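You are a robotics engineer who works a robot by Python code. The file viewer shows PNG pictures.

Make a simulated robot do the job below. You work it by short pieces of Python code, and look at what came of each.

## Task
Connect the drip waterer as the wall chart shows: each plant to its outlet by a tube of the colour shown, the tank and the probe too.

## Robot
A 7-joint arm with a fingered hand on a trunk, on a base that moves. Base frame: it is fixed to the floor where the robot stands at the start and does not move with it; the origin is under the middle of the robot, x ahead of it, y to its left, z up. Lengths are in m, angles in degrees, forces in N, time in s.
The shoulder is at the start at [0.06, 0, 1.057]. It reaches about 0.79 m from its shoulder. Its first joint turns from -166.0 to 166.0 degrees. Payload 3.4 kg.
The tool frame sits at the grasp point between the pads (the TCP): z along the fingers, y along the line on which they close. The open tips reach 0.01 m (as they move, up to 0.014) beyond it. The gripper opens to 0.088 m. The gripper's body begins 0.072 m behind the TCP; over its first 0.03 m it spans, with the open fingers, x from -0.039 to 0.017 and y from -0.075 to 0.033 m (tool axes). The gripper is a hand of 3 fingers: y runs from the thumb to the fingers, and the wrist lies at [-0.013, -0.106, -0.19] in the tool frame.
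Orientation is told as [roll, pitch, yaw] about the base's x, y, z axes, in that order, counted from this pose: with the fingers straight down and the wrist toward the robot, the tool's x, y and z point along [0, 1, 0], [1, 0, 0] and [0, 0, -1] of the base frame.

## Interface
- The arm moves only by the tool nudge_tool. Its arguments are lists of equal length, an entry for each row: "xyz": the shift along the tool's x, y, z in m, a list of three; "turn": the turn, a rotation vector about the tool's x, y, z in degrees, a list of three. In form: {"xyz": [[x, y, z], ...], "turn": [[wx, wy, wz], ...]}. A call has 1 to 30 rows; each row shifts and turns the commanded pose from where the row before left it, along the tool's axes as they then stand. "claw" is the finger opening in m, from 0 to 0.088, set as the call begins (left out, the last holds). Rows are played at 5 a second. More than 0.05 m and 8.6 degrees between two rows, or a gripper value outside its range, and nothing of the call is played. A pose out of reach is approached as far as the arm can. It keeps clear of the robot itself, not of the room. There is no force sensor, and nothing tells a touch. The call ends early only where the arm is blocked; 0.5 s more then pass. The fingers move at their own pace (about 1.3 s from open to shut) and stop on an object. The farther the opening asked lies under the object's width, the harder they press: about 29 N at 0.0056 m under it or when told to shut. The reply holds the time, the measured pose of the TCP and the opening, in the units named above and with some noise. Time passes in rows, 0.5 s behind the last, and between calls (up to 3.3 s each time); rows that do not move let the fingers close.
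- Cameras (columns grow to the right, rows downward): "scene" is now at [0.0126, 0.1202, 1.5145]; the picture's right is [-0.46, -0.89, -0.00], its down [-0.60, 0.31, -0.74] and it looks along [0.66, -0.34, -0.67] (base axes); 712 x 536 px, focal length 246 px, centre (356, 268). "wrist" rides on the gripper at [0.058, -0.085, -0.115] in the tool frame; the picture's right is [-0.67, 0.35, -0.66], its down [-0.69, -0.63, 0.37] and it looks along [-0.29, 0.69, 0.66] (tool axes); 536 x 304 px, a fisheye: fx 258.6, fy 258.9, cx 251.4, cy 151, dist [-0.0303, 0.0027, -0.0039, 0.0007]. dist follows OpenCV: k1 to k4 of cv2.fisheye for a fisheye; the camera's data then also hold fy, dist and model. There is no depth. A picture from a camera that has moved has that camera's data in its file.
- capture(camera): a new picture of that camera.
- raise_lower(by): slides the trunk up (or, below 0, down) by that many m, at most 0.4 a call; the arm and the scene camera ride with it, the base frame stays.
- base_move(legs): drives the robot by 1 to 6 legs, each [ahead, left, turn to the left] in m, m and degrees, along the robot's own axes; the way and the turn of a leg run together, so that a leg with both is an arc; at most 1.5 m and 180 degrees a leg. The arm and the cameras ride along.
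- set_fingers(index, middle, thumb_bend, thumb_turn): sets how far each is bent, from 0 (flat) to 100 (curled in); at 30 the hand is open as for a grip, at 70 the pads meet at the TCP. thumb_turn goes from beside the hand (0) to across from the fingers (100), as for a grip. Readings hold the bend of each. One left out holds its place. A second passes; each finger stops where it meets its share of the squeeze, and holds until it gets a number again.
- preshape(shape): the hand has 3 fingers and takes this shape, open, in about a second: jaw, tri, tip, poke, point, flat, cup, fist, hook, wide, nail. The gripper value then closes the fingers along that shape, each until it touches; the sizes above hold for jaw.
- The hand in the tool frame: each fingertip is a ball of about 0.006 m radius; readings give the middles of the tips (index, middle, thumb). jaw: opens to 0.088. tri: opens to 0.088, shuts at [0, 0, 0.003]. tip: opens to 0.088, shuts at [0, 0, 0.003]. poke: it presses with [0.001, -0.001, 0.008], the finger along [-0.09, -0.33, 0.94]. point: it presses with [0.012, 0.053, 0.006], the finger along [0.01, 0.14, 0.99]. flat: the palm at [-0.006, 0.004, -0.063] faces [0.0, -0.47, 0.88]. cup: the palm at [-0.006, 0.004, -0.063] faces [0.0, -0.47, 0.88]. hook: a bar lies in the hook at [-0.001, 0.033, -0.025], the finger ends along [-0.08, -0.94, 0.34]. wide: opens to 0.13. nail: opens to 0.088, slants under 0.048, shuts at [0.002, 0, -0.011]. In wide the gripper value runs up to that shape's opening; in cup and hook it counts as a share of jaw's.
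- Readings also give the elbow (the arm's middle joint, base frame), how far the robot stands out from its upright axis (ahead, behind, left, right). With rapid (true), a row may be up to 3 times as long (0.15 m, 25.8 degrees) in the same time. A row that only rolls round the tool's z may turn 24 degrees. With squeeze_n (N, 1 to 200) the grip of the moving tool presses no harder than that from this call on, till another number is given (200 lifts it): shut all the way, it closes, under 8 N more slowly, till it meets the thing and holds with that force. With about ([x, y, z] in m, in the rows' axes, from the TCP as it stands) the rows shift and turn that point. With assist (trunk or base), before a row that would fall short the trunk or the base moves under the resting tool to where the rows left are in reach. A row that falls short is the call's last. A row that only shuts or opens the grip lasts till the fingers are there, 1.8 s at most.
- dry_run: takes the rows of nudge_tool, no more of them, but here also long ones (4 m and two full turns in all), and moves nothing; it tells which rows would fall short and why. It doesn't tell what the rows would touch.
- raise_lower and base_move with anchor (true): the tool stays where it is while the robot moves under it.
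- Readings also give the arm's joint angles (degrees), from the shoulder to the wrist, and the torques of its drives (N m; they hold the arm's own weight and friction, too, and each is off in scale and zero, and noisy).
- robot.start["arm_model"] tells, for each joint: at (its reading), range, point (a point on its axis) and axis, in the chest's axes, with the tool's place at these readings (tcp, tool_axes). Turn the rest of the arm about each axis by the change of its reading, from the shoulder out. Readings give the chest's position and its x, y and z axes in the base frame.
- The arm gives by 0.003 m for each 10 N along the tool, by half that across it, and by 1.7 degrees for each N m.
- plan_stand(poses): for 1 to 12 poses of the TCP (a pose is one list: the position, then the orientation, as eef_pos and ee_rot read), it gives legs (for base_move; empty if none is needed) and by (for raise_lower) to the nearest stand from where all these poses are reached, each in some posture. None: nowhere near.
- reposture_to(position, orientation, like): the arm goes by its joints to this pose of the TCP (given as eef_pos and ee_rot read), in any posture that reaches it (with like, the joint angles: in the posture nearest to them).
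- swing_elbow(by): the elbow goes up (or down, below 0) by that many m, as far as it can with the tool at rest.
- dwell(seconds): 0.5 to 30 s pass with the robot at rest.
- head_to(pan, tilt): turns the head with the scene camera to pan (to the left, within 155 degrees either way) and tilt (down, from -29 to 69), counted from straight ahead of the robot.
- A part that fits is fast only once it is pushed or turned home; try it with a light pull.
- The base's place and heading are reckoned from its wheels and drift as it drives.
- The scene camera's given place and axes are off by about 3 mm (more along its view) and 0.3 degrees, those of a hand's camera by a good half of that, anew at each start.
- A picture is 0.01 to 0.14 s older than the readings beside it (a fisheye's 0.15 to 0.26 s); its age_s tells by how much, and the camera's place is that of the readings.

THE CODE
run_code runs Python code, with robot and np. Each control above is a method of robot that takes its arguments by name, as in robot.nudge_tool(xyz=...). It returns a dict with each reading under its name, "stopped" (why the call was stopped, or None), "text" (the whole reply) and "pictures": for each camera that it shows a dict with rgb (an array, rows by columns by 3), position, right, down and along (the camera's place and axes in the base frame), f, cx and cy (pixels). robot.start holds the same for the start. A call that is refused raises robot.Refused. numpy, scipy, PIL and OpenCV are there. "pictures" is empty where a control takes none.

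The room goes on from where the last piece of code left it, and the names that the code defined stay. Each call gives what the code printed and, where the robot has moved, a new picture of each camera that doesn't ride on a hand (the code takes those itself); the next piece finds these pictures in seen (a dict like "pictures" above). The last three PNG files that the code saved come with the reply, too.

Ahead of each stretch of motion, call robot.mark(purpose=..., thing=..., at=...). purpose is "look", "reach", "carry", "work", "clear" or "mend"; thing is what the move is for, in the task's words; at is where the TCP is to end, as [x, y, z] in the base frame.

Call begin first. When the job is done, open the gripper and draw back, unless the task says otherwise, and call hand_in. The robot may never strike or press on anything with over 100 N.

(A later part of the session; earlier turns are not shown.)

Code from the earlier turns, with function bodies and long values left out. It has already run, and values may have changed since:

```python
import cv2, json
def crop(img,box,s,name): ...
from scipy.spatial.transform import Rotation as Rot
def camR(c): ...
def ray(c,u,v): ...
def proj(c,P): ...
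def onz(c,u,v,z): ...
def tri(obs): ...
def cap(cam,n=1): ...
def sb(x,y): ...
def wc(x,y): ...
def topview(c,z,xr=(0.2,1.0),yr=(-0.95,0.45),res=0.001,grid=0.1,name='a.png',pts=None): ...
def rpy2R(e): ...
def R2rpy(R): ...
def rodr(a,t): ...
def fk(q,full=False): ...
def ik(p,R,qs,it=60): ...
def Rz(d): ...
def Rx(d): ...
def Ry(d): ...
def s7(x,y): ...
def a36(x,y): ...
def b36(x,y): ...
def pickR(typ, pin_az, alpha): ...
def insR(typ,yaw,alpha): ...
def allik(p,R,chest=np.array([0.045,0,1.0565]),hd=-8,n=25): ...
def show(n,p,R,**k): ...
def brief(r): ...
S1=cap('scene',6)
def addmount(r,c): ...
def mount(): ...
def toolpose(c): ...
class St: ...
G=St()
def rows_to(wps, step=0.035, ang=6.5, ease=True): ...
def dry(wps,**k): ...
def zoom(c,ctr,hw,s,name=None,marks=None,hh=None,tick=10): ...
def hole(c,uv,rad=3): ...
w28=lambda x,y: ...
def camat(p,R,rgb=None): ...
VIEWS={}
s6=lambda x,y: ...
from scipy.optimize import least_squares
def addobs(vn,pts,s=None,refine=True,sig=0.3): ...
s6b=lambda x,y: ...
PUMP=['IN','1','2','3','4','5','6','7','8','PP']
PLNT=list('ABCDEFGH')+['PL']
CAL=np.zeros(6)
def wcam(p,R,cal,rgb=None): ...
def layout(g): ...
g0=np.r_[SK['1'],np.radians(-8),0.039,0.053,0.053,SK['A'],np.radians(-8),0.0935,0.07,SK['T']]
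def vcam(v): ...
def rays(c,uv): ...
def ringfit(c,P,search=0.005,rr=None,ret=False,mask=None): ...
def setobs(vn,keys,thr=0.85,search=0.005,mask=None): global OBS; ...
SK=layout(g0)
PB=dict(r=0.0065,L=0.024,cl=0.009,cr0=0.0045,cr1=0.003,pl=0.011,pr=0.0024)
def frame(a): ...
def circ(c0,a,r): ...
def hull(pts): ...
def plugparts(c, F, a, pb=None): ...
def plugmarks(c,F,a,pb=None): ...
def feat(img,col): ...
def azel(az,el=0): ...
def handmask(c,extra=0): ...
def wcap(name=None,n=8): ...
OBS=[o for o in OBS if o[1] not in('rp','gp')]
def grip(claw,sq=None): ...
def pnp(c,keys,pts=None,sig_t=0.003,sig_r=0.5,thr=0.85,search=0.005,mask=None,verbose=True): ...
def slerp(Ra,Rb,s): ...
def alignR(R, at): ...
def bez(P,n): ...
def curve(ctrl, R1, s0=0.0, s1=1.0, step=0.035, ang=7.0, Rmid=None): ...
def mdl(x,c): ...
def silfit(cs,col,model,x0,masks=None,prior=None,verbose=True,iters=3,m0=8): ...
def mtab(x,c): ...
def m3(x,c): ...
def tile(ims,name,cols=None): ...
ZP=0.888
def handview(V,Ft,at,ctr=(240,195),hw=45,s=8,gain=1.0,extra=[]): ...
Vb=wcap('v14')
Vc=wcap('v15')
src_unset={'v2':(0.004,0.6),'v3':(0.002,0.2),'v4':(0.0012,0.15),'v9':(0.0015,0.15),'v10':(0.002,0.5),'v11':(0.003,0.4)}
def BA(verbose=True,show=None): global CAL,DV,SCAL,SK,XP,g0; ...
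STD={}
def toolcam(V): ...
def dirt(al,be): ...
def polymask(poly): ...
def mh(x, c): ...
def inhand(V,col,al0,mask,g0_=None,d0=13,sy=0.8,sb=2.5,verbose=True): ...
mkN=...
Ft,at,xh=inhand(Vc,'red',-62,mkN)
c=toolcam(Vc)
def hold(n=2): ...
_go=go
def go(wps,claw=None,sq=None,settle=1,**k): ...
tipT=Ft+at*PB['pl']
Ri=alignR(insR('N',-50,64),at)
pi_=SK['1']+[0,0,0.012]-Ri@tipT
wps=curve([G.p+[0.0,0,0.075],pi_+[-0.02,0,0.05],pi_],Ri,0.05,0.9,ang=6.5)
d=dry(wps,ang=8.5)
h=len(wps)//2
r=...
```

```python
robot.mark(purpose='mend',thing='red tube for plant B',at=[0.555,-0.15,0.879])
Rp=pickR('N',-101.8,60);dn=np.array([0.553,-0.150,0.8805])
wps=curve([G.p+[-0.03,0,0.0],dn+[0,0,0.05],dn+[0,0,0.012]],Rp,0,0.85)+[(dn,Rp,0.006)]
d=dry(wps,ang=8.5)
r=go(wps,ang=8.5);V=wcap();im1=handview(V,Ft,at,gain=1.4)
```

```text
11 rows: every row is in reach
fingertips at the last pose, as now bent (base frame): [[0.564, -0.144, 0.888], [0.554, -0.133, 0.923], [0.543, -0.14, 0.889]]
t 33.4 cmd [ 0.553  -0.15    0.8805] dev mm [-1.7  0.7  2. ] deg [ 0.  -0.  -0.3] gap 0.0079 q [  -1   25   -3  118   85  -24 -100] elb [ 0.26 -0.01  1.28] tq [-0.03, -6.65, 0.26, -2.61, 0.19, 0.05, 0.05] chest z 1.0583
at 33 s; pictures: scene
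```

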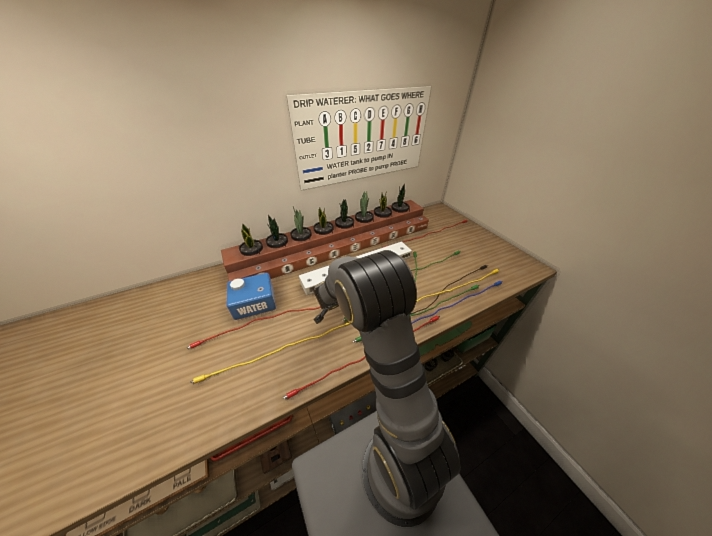

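```python
r=grip(0.028)
r=go([(G.p+[-0.003,0,0.055],None,0.025)],settle=0)
r=robot.preshape(shape='jaw');G.r=r;print(r['fingertips'])
V=wcap('v17');tile([im1],'a.png');crop(V['rgb'],(0,0,536,304),2.5,'c.png')
```

```text
t 34.9 gap 0.0274 tips [[0.0008, 0.0206, -0.0103], [-0.0072, -0.0026, -0.0401], [0.001, -0.0192, -0.0107]] bend [68.0, 94.0, 50.0, 100.0] dev [-0.4 -1.  -1.2] tq [-0.1, -8.93, -0.06, -4.71, -0.22, -0.26, 0.03]
t 36.1 cmd [ 0.55   -0.15    0.9355] dev mm [-0.3  0.7  0.1] deg [ 0.   0.1 -0.3] gap 0.0274 q [   1   16    0  118  102  -26 -120] elb [ 0.22 -0.    1.3 ] tq [0.27, -8.52, 0.36, -5.64, -0.15, -0.17, 0.01] chest z 1.0565
[[0.0038, 0.0483, 0.0032], [-0.0094, 0.0464, 0.0045], [0.0004, -0.05, 0.0005]]
at 37 s; pictures: scene, a.png, c.png
```

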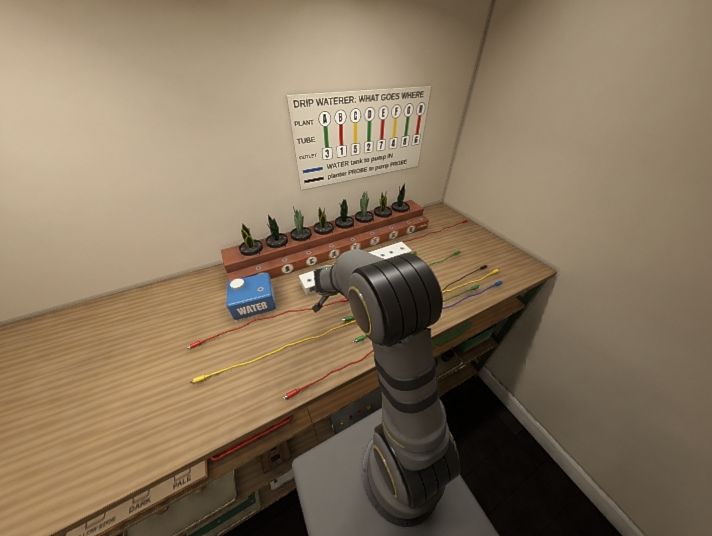

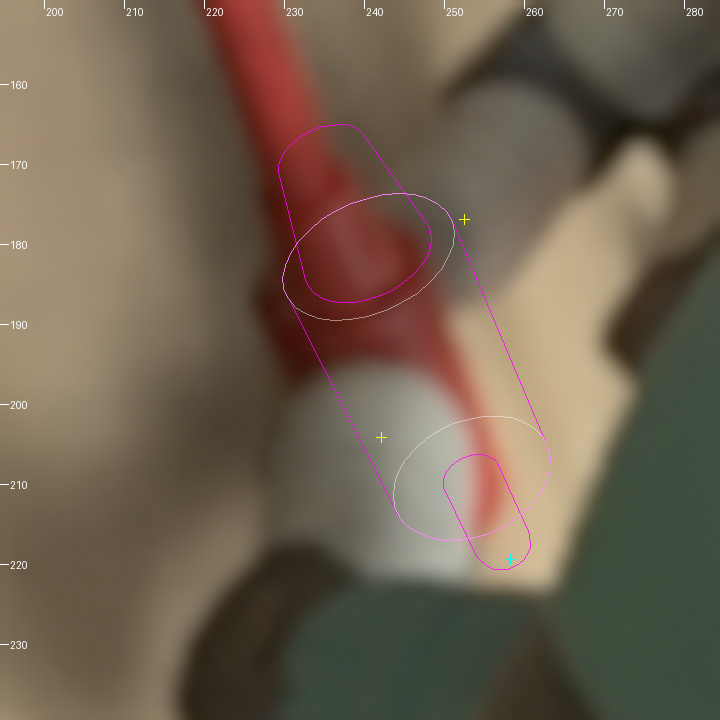

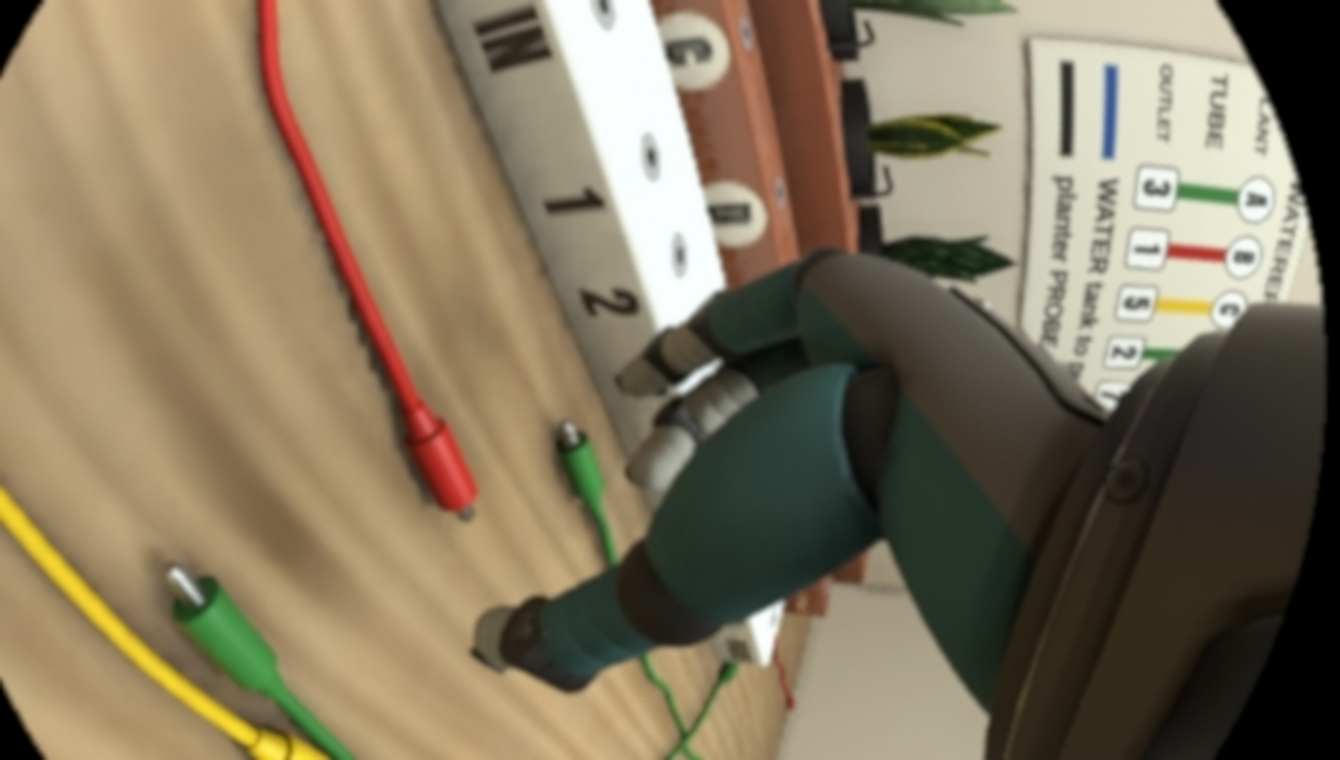

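```python
setobs('v16',['A','B','C','D'],0.65,search=0.008);VIEWS['v16']['sig']=(0.002,0.5)
setobs('v17',['1','2'],0.9,search=0.01)
BA(show=['v16','v17'])
def scam(c):
    M=camR(c)@Rot.from_rotvec(SCAL[3:]).as_matrix();cc=dict(c);cc.update(position=c['position']+camR(c)@SCAL[:3],right=M[:,0],down=M[:,1],along=M[:,2]);return cc
RT=rodr([0,0,1],g0[3]);s1=scam(S1);c2=vcam('v2');c3=vcam('v3');c16=vcam('v16')
w25=lambda x,y:((x+.5)/2.5-.5,(y+.5)/2.5-.5)
def tt(n,obs):
    P,e=tri(obs);print(n,RT.T@P,e)
tt('tank FR top',[(s1,*s6b(330,688)),(c2,*w28(128,322)),(c3,*w28(57,249))])
tt('tank BR top',[(s1,*s6b(320,558)),(c2,*w28(264,219)),(c3,*w28(199,156)),(c16,*w25(127,113))])
tt('tank FL top',[(s1,*s6b(72,752)),(c2,*w28(60,295))])
tt('tank FR bot',[(s1,*s6b(362,778)),(c2,*w28(175,422)),(c3,*w28(104,360))])
tt('tank cap',[(s1,*s6b(130,622)),(c2,*w28(150,217)),(c3,*w28(98,163))])
tt('upper FL',[(s1,*s6b(55,513)),(c2,*w28(240,149)),(c3,*w28(195,101))])
tt('step back L',[(s1,*s6b(72,562)),(c2,*w28(246,187)),(c3,*w28(205,141))])
tt('pump FL top',[(s1,*s6b(538,648)),(c2,*w28(297,393)),(c3,*w28(208,310)),(c16,*w25(231,420))])
tt('pump BL top',[(s1,*s6b(503,578)),(c2,*w28(375,307)),(c3,*w28(298,226)),(c16,*w25(293,283))])
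tt('plant D tip',[(s1,*s6b(628,165)),(c16,*w25(763,8))])
for k in('A','B','PL','IN','PP','T'):print(k,RT.T@SK[k])
tc=wcam(np.zeros(3),np.eye(3),CAL)
def onx(u,v,x):
    d=ray(tc,u,v);return tc['position']+d*(x-tc['position'][0])/d[0]
for n,u,v,x in [('i tip',243,185,0),('i DIP',254,171,0.001),('i PIP',280,143,0.004),('i MCP',328,115,0.006),('t tip',228,212,0),('t IP',232,214,0),('t MCP',268,218,0),('t base',350,170,0)]: print(n,onx(u,v,x))
crop(VIEWS['v8']['rgb'],(180,80,460,304),4.5,'a.png')
```

```text
v16 {'A': (np.float64(0.76), [7.5, 1.8]), 'B': (np.float64(0.79), [6.0, 0.3]), 'C': (np.float64(0.81), [4.0, -0.4]), 'D': (np.float64(0.78), [2.2, -0.5])}
v17 {'1': (np.float64(0.99), [1.6, -0.0]), '2': (np.float64(0.99), [1.6, -0.2])}
cal mm [-3.1  0.3  1.7] +- [0.8 1.5 0.8] deg [-0.01  0.01 -0.23] g [ 0.6629 -0.132   0.9213 -0.1312  0.04    0.055   0.0524  0.8198  0.0463  0.9309 -0.1275  0.0942  0.0683  0.6874  0.0774  0.9558] stands {}
v16 rms 0.05 max 0.1 dv [-1.4 -0.4 -0.5] [-0.35  0.2   0.27]
v17 rms 0.03 max 0.05 dv [-0.4 -0.2 -0.2] [ 0.    0.01 -0.02]
tank FR top [0.6382 0.1443 0.9531] [array([ 0. , -0.2]), array([-0.4, -0.2]), array([0.3, 0.5])]
tank BR top [0.736  0.1276 0.9546] [array([-0.3,  0. ]), array([-0.9,  0.7]), array([ 0.2, -0.6]), array([1.6, 0.3])]
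tank FL top [0.6542 0.2658 0.9517] [array([0.1, 0.3]), array([ 0.1, -0.4])]
tank FR bot [0.6361 0.1442 0.8853] [array([-0.3, -0.6]), array([-0.2,  1. ]), array([-0. ,  0.5])]
tank cap [0.7208 0.2259 0.9657] [array([-0.1, -0.3]), array([-0.1,  0.5]), array([-0.1,  0. ])]
upper FL [0.8317 0.2513 0.9633] [array([0. , 0.2]), array([-0. , -0.2]), array([ 0.1, -0. ])]
step back L [0.8306 0.2537 0.9299] [array([-0.1, -0.4]), array([0.7, 0.4]), array([-0.8,  0.2])]
pump FL top [0.6492 0.0353 0.9172] [array([-0. ,  0.2]), array([-0.3,  0.2]), array([ 0. , -0.2]), array([ 0.9, -0.7])]
pump BL top [0.7139 0.0348 0.9195] [array([-0.2, -0.5]), array([-0.6,  0.3]), array([-0.,  1.]), array([0.5, 0.4])]
plant D tip [ 0.8755 -0.1215  1.0676] [array([-0.3,  0. ]), array([0.7, 0.5])]
A [0.8067 0.1532 0.9309]
B [0.8071 0.059  0.9309]
PL [ 0.8094 -0.5745  0.9309]
IN [0.6745 0.0109 0.9213]
PP [ 0.6745 -0.3762  0.9213]
T [0.6714 0.1666 0.9558]
i tip [0.     0.0091 0.001 ]
i DIP [ 0.001   0.0176 -0.0057]
i PIP [ 0.004   0.0298 -0.0255]
i MCP [ 0.006   0.0281 -0.062 ]
t tip [ 0.     -0.0121  0.002 ]
t IP [ 0.     -0.0149 -0.0036]
t MCP [ 0.     -0.0251 -0.0359]
t base [ 0.     -0.0129 -0.0746]
at 37 s; pictures: a.png
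```

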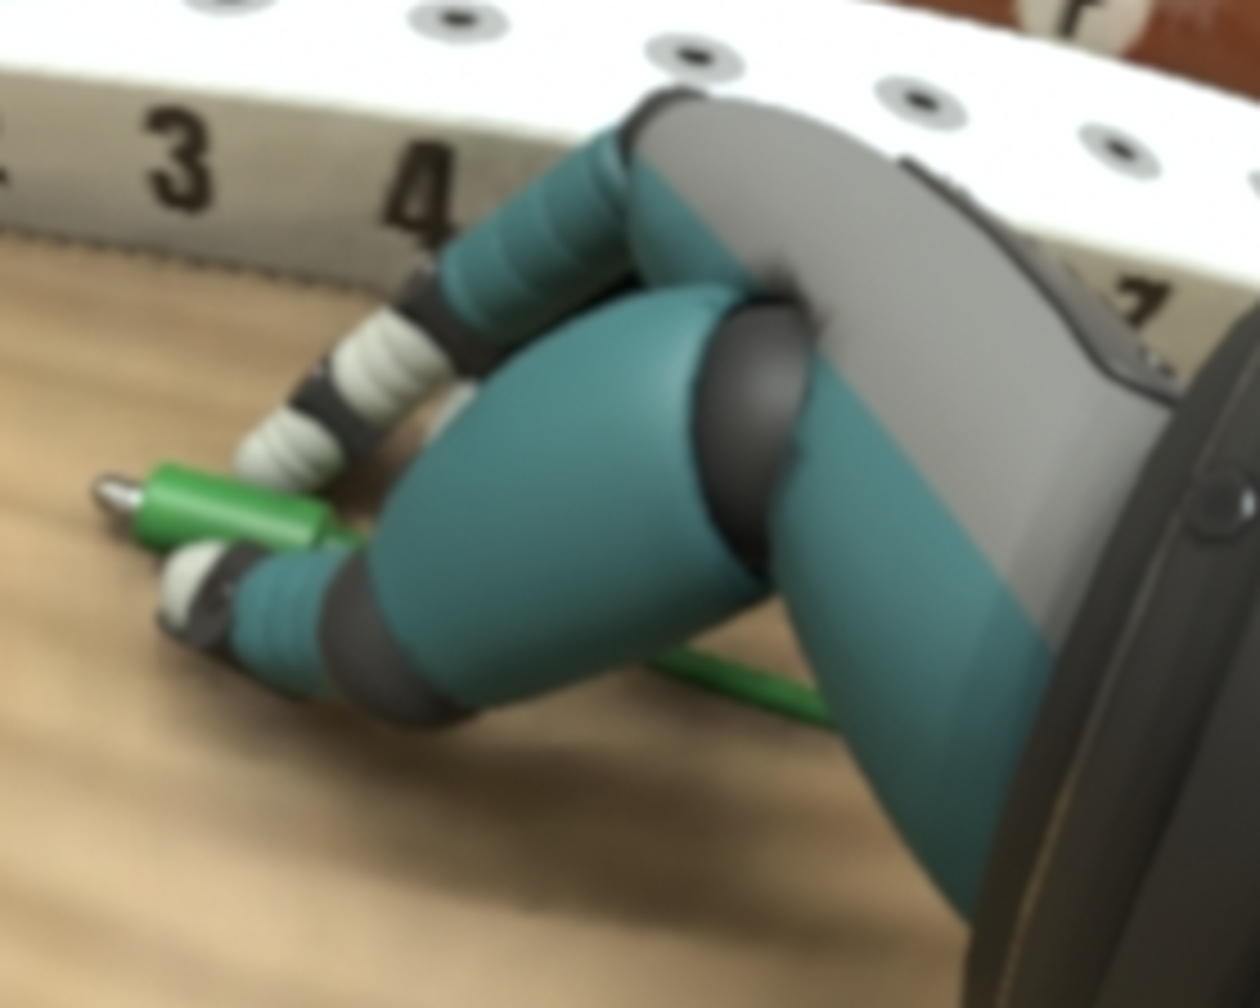

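```python
c=vcam('v17');P=onz(c,*w25(460,495),ZP)
x=silfit([c],'red',mtab,[P[0]*1e3,P[1]*1e3,-102]);F,a,_=mtab(x,None)
JT=np.array([[0.005,0.0122,0.004],[-0.009,0.0122,0.0045],[0,-0.0122,0.003]])
def pickpose(typ,F,az,alpha=60,d=0.017,roll=4,ztab=0.882,press=0.0015):
    a=azel(az);R=pickR(typ,az,alpha)
    s=1 if (rodr(a,0.1)@R[:,1])[2]>0 else -1
    R=rodr(a,np.radians(roll)*s)@R
    T=JT@R.T;n=np.cross([0,0,1],a)
    p=F-a*d-a*(T[2]@a)-n*((T[2]@n+T[np.argmin(T[:2,2])]@n)/2)
    p[2]=ztab+0.006-T[:,2].min()-press
    return p,R
tcp,Rp=pickpose('N',F,x[2]);tcp=tcp-(c['tp']-G.p)*0.5
print(tcp,(JT@Rp.T+tcp),(F-(JT@Rp.T+tcp))@a)
robot.mark(purpose='reach',thing='red tube for plant B',at=tcp.tolist())
r=go([(tcp+[0,0,0.035],Rp,0.008),(tcp+[0,0,0.008],Rp,0.008),(tcp,Rp,0.004)],claw=0.026);print(r['fingertips'])
V=wcap('v18');c=pnp(V,['IN','1','2'],search=0.015)
Ft,at=c['tR'].T@(F-c['tp']),c['tR'].T@a;print(Ft,at,[c['tp']+c['tR']@np.array(t) for t in r['fingertips']])
tile([handview(V,Ft,at,gain=1.5,hw=55,s=9)],'a.png')
```

```text
fit [ 546.64 -159.64 -105.66] rms 0.67
[ 0.5515 -0.1416  0.8917] [[ 0.5643 -0.1428  0.8866]
 [ 0.5605 -0.1546  0.8932]
 [ 0.5396 -0.1398  0.8883]] [0.021  0.0086 0.0172]
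t 39.3 cmd [ 0.5515 -0.1416  0.8917] dev mm [ 0.2 -0.5  0.4] deg [-0.   0.2  0.2] gap 0.0256 q [ -3  23  -2 120  82 -29 -92] elb [0.25 0.   1.28] tq [-0.08, -8.35, 0.09, -3.78, 0.02, -0.27, 0.03] chest z 1.0566
[[0.0047, 0.0194, 0.0033], [-0.009, 0.0193, 0.0028], [0.0001, -0.0192, 0.0029]]
pnp ['1'] dev mm/deg [ 0.2   0.18  0.35 -0.   -0.02  0.01] rms px 0.0
[-0.0143 -0.0003  0.013 ] [-0.8661 -0.0002  0.4999] [array([ 0.5714, -0.1444,  0.8882]), array([ 0.5677, -0.1555,  0.8955]), array([ 0.5331, -0.1376,  0.8882])]
at 39 s; pictures: scene, a.png
```

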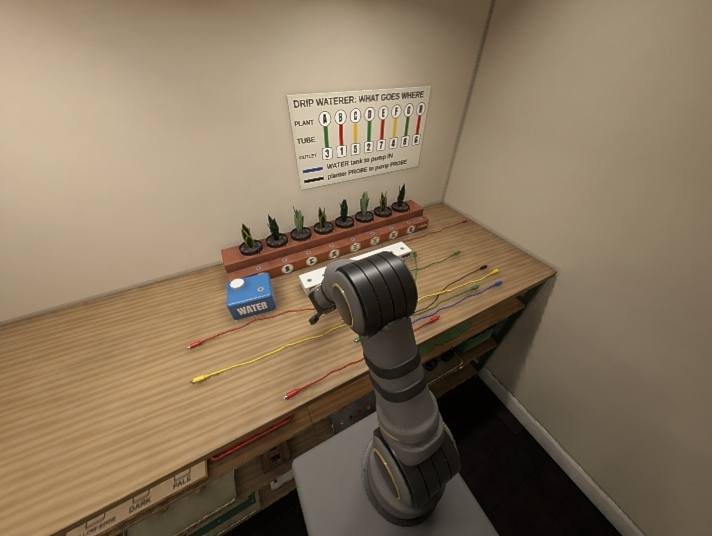

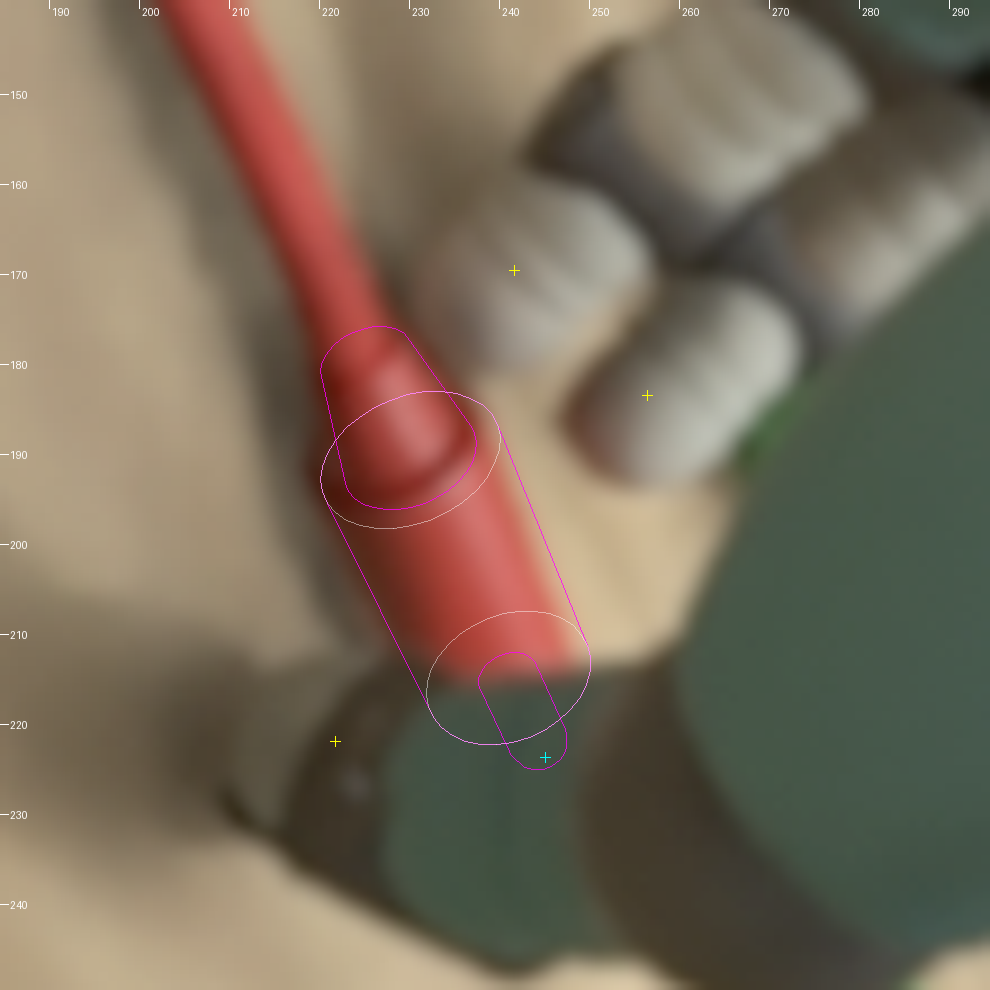

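```python
r=grip(0.0,8);Va=wcap('v19')
tile([handview(Va,Ft,at,gain=1.5,hw=45,s=10)],'a.png')
```

```text
t 40.4 gap 0.0025 tips [[0.0049, 0.0102, 0.0038], [-0.0081, 0.0083, 0.004], [0.0, -0.0108, 0.0029]] bend [64.0, 67.0, 69.0, 100.0] dev [0.3 1.  1.5] tq [0.2, -7.12, 0.02, -3.08, 0.07, -0.13, 0.06]
at 40 s; pictures: scene, a.png
```

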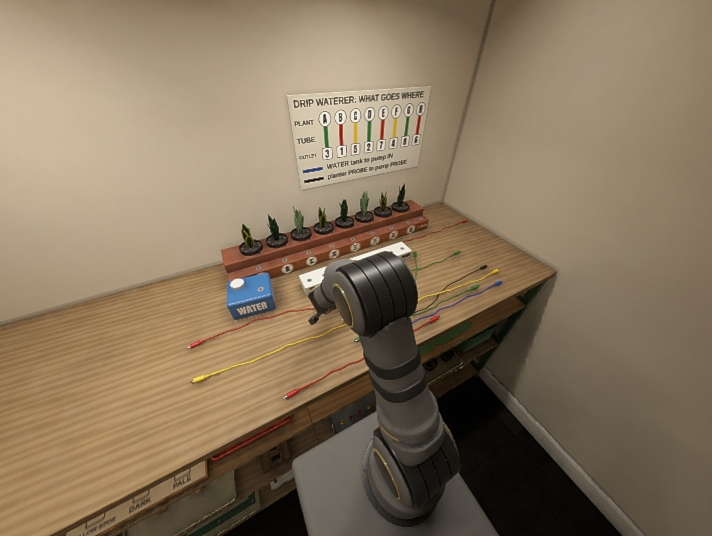

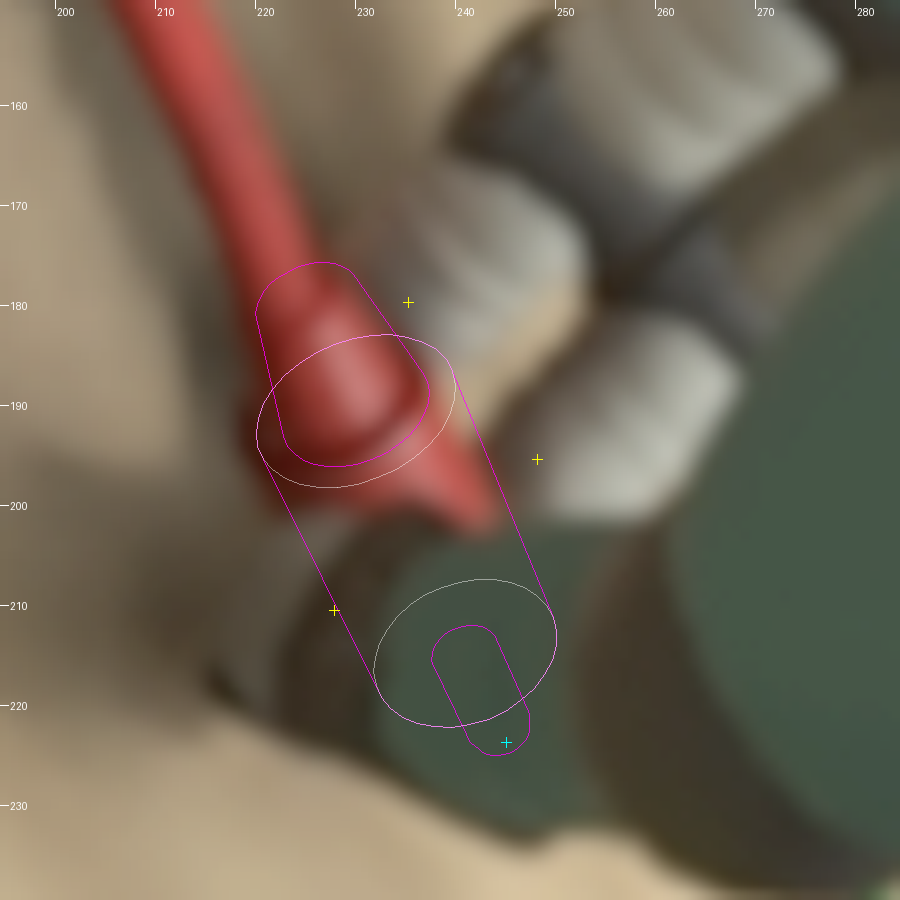

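```python
robot.mark(purpose='carry',thing='red tube to outlet 1',at=(SK['1']+[0,0,0.03]).tolist())
r=go([(G.p+[0,0,0.024],None,0.008)]);print(r['fingertips'],r['bend']);Vb=wcap('v20')
tipT=Ft+at*PB['pl']
Ri=alignR(insR('N',-55,60),at);pi_=SK['1']+[0,0,0.012]-Ri@tipT;print(pi_,R2rpy(Ri))
wps=curve([G.p+[0.0,0,0.075],pi_+[-0.02,0,0.05],pi_],Ri,0.05,0.9,ang=6.5)
tile([handview(Va,Ft,at,gain=1.5),handview(Vb,Ft,at,gain=1.5)],'a.png')
d=dry(wps,ang=8.5)
```

```text
t 41.6 cmd [ 0.5515 -0.1416  0.9157] dev mm [-0.5  0.7 -1.7] deg [0.1 0.2 0.3] gap 0.0077 q [  -3   19   -2  120   89  -29 -100] elb [0.23 0.   1.29] tq [0.06, -8.77, 0.09, -5.39, -0.2, -0.28, 0.01] chest z 1.0565
[[0.0047, 0.0113, 0.003], [-0.0097, 0.0091, 0.0036], [0.0, -0.0089, 0.0023]] [65.0, 68.0, 67.0, 100.0]
[ 0.6598 -0.1345  0.9622] [ 60.0039  -0.0087 -55.    ]
17 rows: every row is in reach
fingertips at the last pose, as now bent (base frame): [[0.67, -0.141, 0.964], [0.663, -0.143, 0.951], [0.656, -0.126, 0.96]]
at 42 s; pictures: scene, a.png
```

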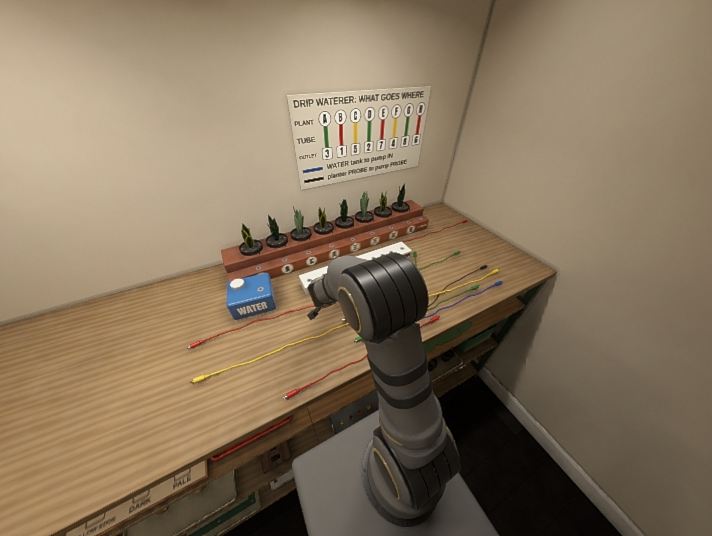

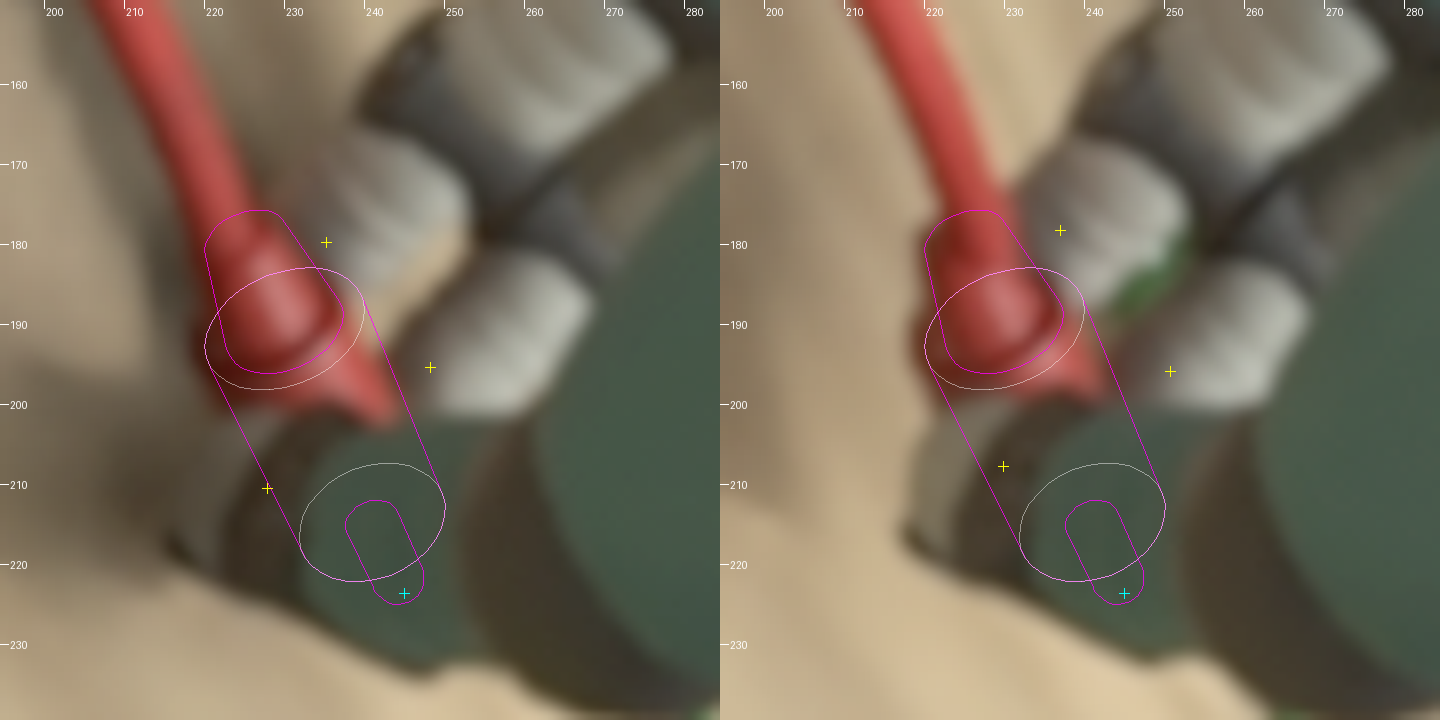

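```python
h=len(wps)//2+1
r=go(wps[:h],ang=8.5,claw=0.0,sq=13);print(r['fingertips'],r['bend'])
V=wcap('v21');tile([handview(V,Ft,at,gain=1.2,s=10)],'a.png');crop(V['rgb'],(0,0,536,304),2.5,'c.png')
```

```text
t 44.1 cmd [ 0.5991 -0.138   0.9862] dev mm [-0.1 -0.2 -0.3] deg [0.1 0.  0.2] gap 0.0073 q [  33   13   22  116  141   -3 -121] elb [ 0.19 -0.04  1.3 ] tq [0.46, -7.19, 1.1, -5.7, 0.12, 0.38, 0.03] chest z 1.0565
[[0.0058, 0.0119, 0.0032], [-0.0097, 0.0091, 0.0036], [0.0, -0.0089, 0.0023]] [66.0, 68.0, 68.0, 100.0]
at 44 s; pictures: scene, a.png, c.png
```

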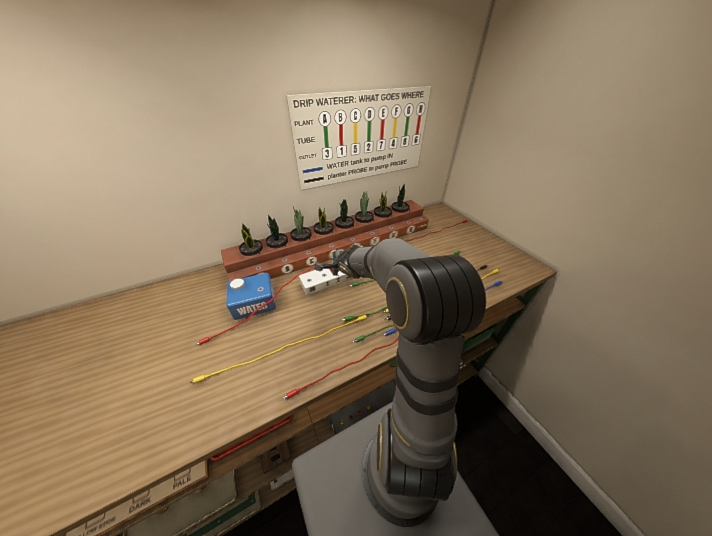

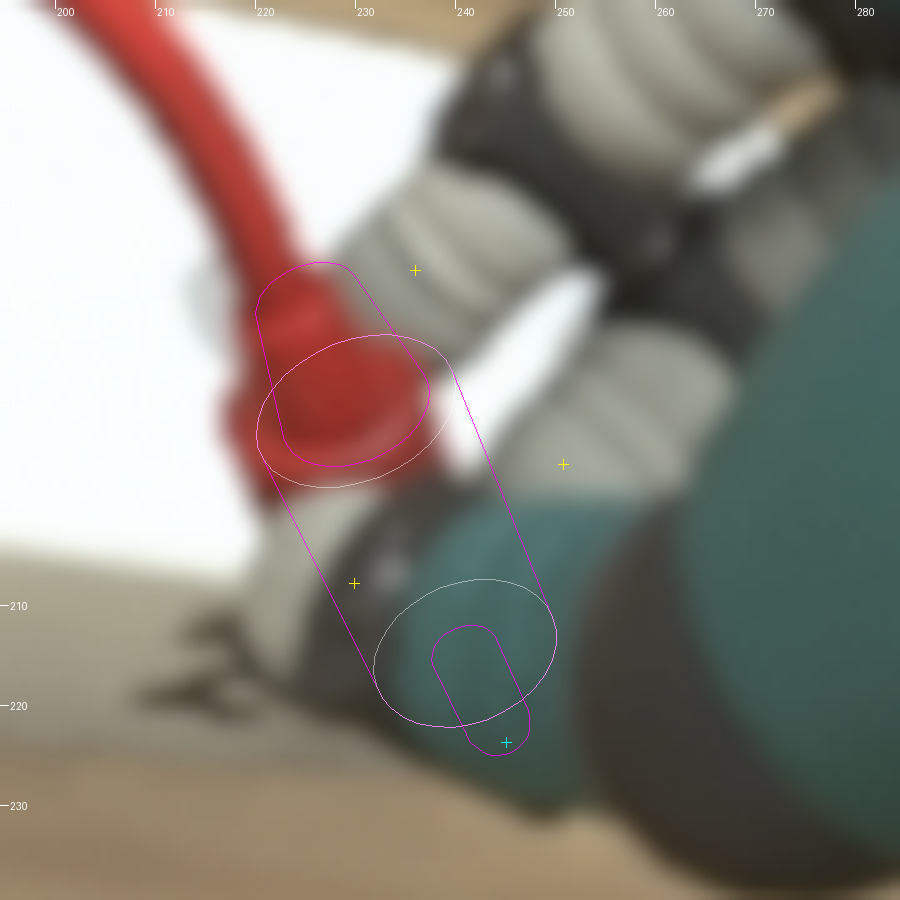

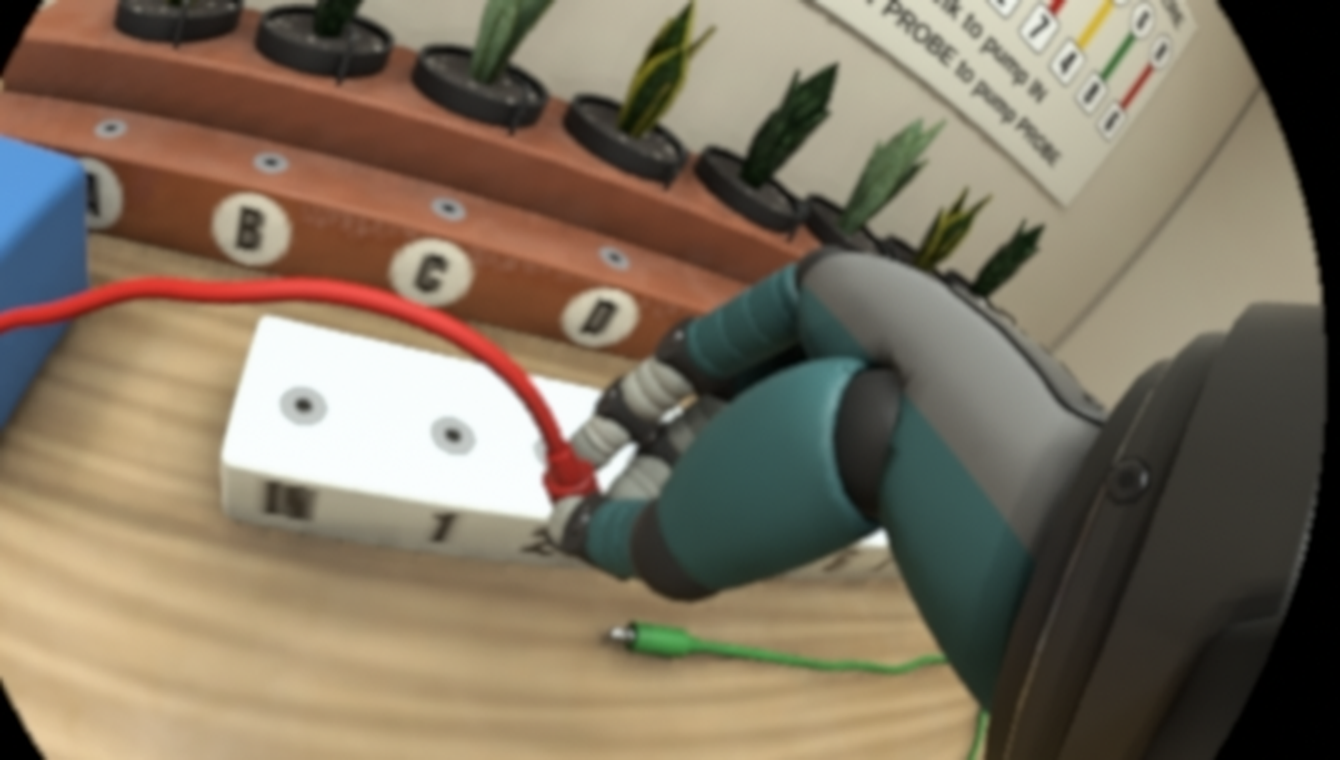

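```python
r=go(wps[h:],ang=8.5,settle=2);print(r['fingertips'],r['bend'])
V=wcap('v22');tile([handview(V,Ft,at,gain=1.2,s=10,extra=[(proj(V,SK['1']),(255,0,0))])],'a.png');crop(V['rgb'],(0,0,536,304),2.5,'c.png')
S=scam(cap('scene',16));zoom(S,proj(S,SK['1']+[0,0,0.02]),24,20,'b.png',marks=plugmarks(S,G.p+G.R@Ft,G.R@at)+[(proj(S,SK['1']),(255,0,0))])
```

```text
t 46.3 cmd [ 0.6598 -0.1345  0.9622] dev mm [ 0.5 -0.7  0.1] deg [-0.2 -0.  -0. ] gap 0.0 q [  40   32   27  112  154   26 -107] elb [ 0.24 -0.1   1.26] tq [-0.47, -8.92, 1.87, -5.26, 0.12, 0.49, 0.0] chest z 1.0565
[[0.0052, 0.0036, 0.0027], [-0.0089, 0.0016, 0.0036], [0.0001, -0.0005, 0.0011]] [71.0, 71.0, 70.0, 100.0]
at 46 s; pictures: scene, a.png, c.png, b.png
```

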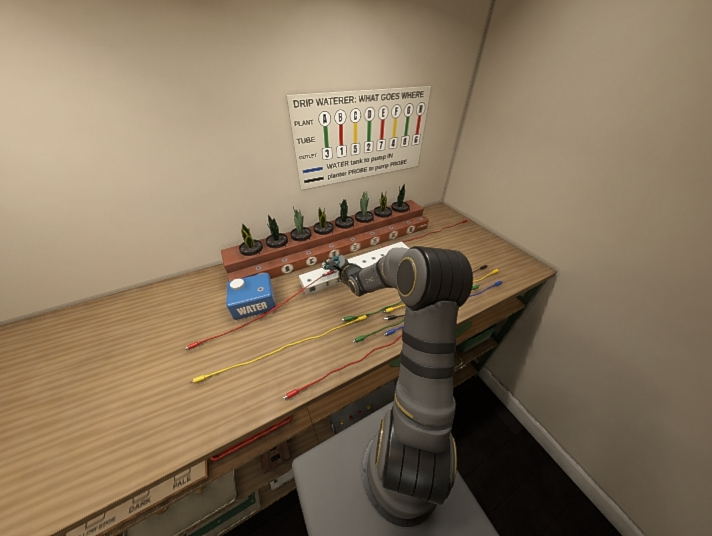

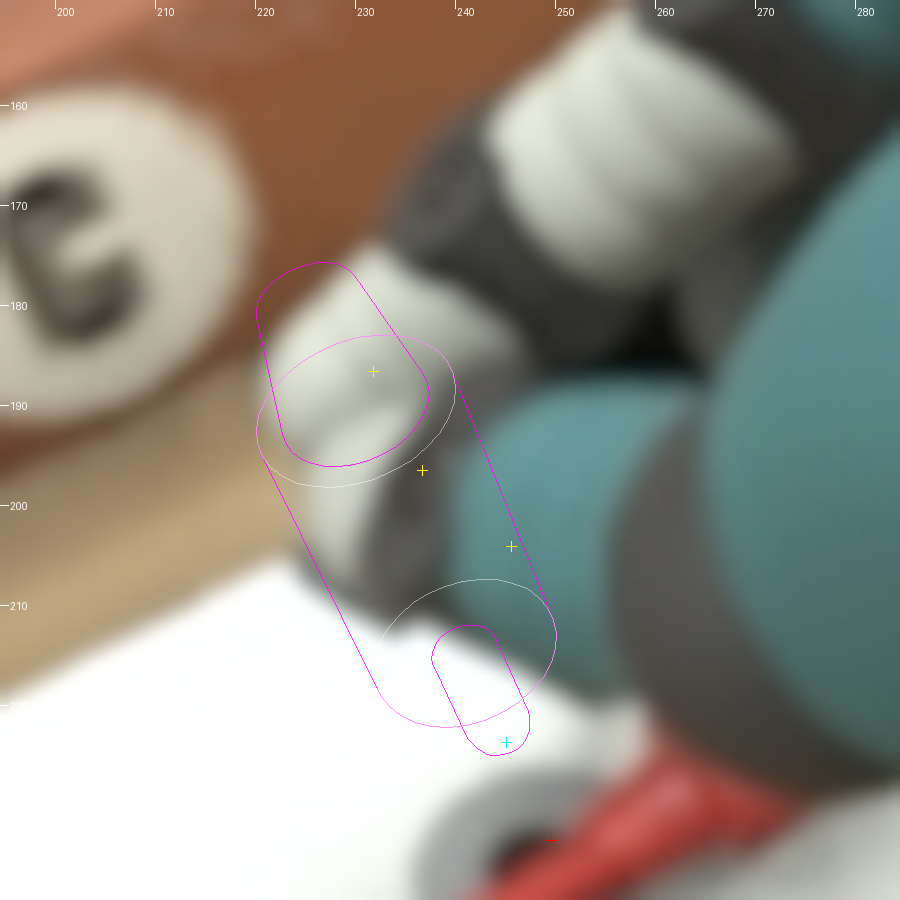

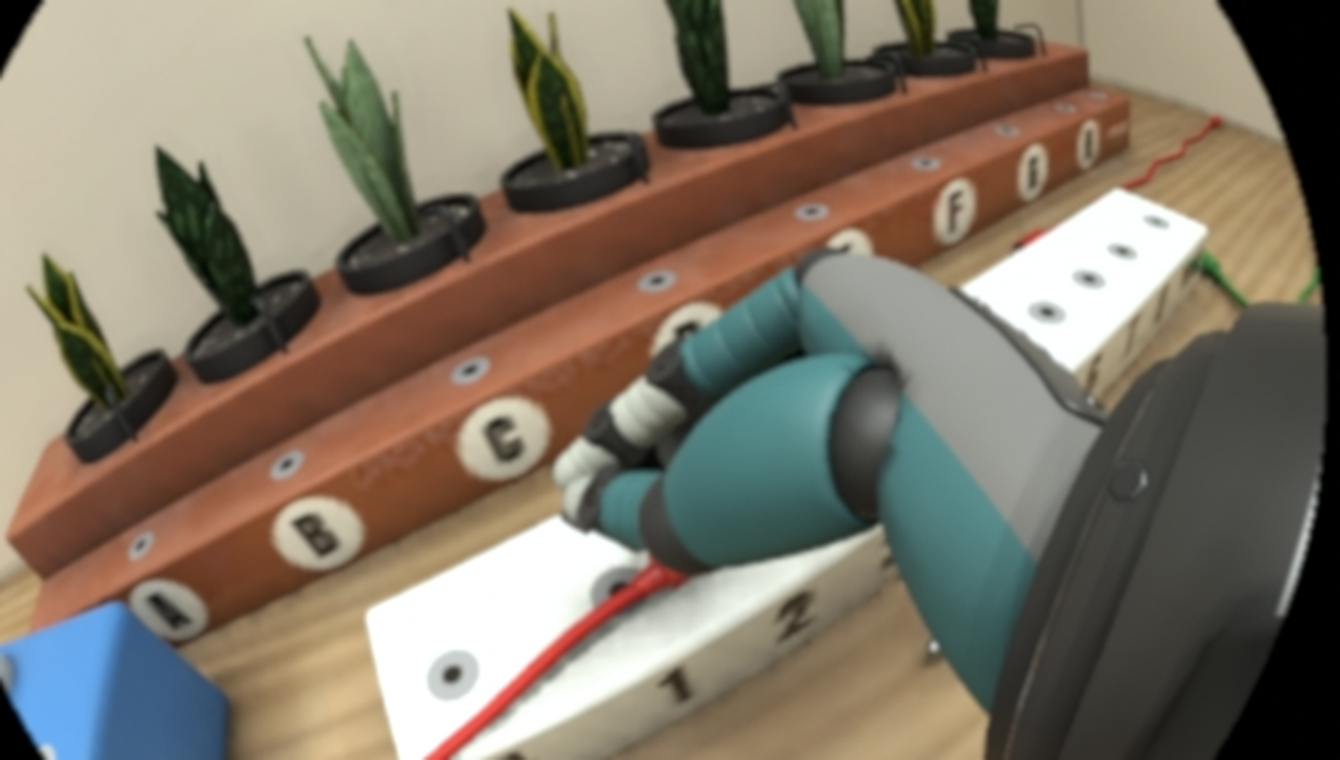

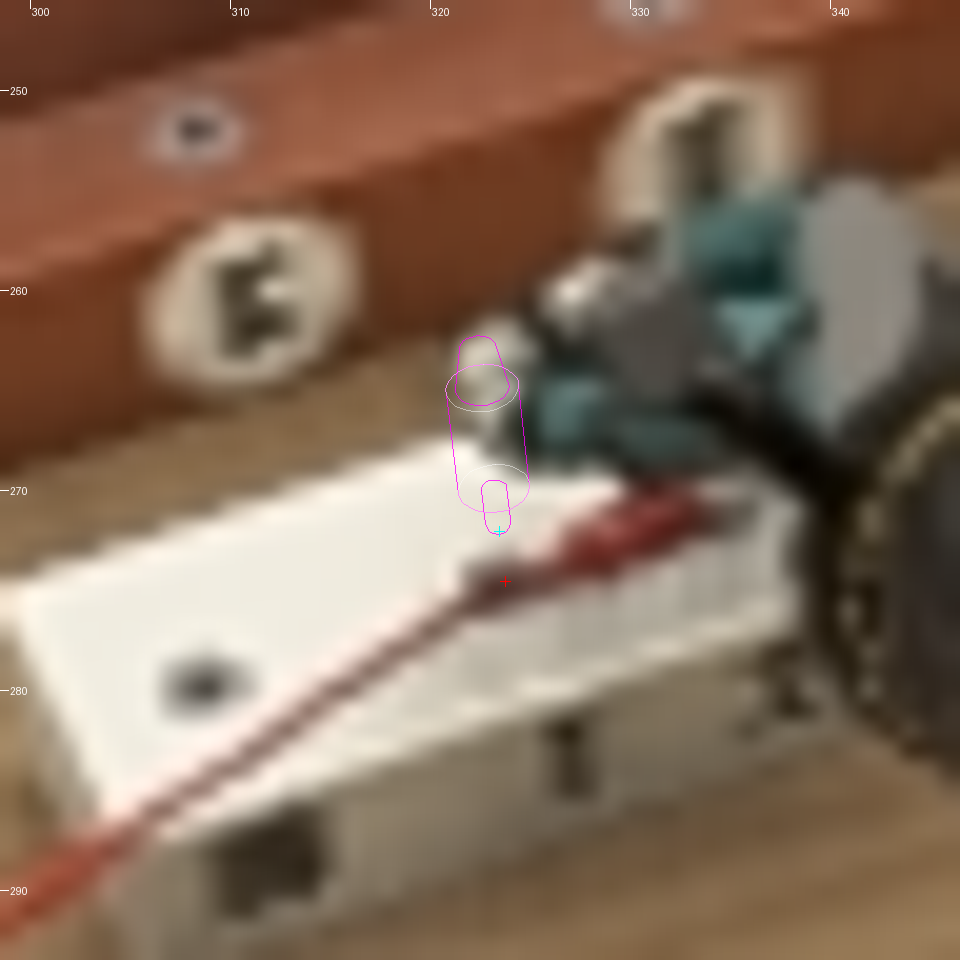

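```python
setobs('v22',['IN','6','7','8','PP'],0.9,search=0.008);setobs('v22',['A','B','C','D','E','F'],0.7,search=0.008)
setobs('v21',['IN','1'],0.9,search=0.008);setobs('v21',['A','B','C','D'],0.7,search=0.008);VIEWS['v21']['sig']=(0.002,0.5)
BA(show=['v21','v22','v17','v6','v10'])
P=onz(S,331,271,0.9275);print(P,onz(S,306,288,0.924))
robot.mark(purpose='mend',thing='red tube for plant B',at=P.tolist())
r=robot.preshape(shape='nail');G.r=r
Rp=pickR('N',-95,60);hv=P+Rp[:,2]*0.011+[0,0,0.032]
wps=curve([G.p+[0,0,0.03],hv+[0,0,0.02],hv],Rp,0,0.9)
d=dry(wps,ang=8.5)
r=go(wps,ang=8.5,claw=0.026,settle=2);V=wcap('v23');crop(V['rgb'],(0,0,536,304),2.5,'c.png')
```

```text
v22 {'IN': (np.float64(0.99), [-0.2, 1.1]), '6': (np.float64(0.99), [-0.7, 8.1]), '7': (np.float64(0.99), [-0.8, 9.8]), '8': (np.float64(0.99), [-0.8, 11.5]), 'PP': (np.float64(0.2), [-14.2, 5.3])}
v22 {'A': (np.float64(0.77), [-0.8, -1.2]), 'B': (np.float64(0.81), [-1.6, -0.2]), 'C': (np.float64(0.82), [-2.4, 1.2]), 'D': (np.float64(0.84), [-3.3, 3.4]), 'E': (np.float64(0.79), [-4.3, 6.8]), 'F': (np.float64(0.82), [-4.4, 10.0])}
v21 {'IN': (np.float64(0.99), [1.9, 0.8]), '1': (np.float64(0.99), [1.5, 0.8])}
v21 {'A': (np.float64(0.8), [5.2, 0.4]), 'B': (np.float64(0.83), [4.2, -0.6]), 'C': (np.float64(0.84), [3.0, -0.9]), 'D': (np.float64(0.82), [2.1, -1.2])}
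cal mm [-2.9  1.2  1.3] +- [0.8 1.2 0.8] deg [ 0.04  0.01 -0.33] g [ 0.6644 -0.1318  0.9213 -0.1303  0.04    0.0551  0.0524  0.8204  0.0459  0.9314 -0.1268  0.094   0.0686  0.6884  0.0774  0.956 ] stands {}
v21 rms 0.03 max 0.09 dv [-0.6 -0.2  0.2] [-0.04  0.44  0.23]
v22 rms 0.08 max 0.16 dv [-0.9 -0.1  3. ] [-0.2   0.26  0.09]
v17 rms 0.04 max 0.05 dv [-0.3 -0.2 -0.3] [ 0.01  0.01 -0.02]
v6 rms 0.06 max 0.16 dv [ 0.8  0.3 -0.7] [ 0.07 -0.1  -0.08]
v10 rms 0.33 max 1.14 dv [ 0.5  0.1 -0.1] [-0.05 -0.04 -0.12]
[ 0.6582 -0.1591  0.9275] [ 0.638  -0.0512  0.924 ]
16 rows: every row is in reach
fingertips at the last pose, as now bent (base frame): [[0.706, -0.169, 0.947], [0.655, -0.152, 0.987], [0.609, -0.162, 0.947]]
t 51.0 cmd [ 0.6578 -0.1645  0.95  ] dev mm [-0.2 -1.5 -1. ] deg [ 0.  -0.  -0.1] gap 0.0265 q [  23   36   26   89  106  -34 -143] elb [ 0.28 -0.06  1.25] tq [-0.44, -10.28, 1.65, -5.56, -0.45, -0.02, 0.07] chest z 1.0567
at 51 s; pictures: scene, c.png
```

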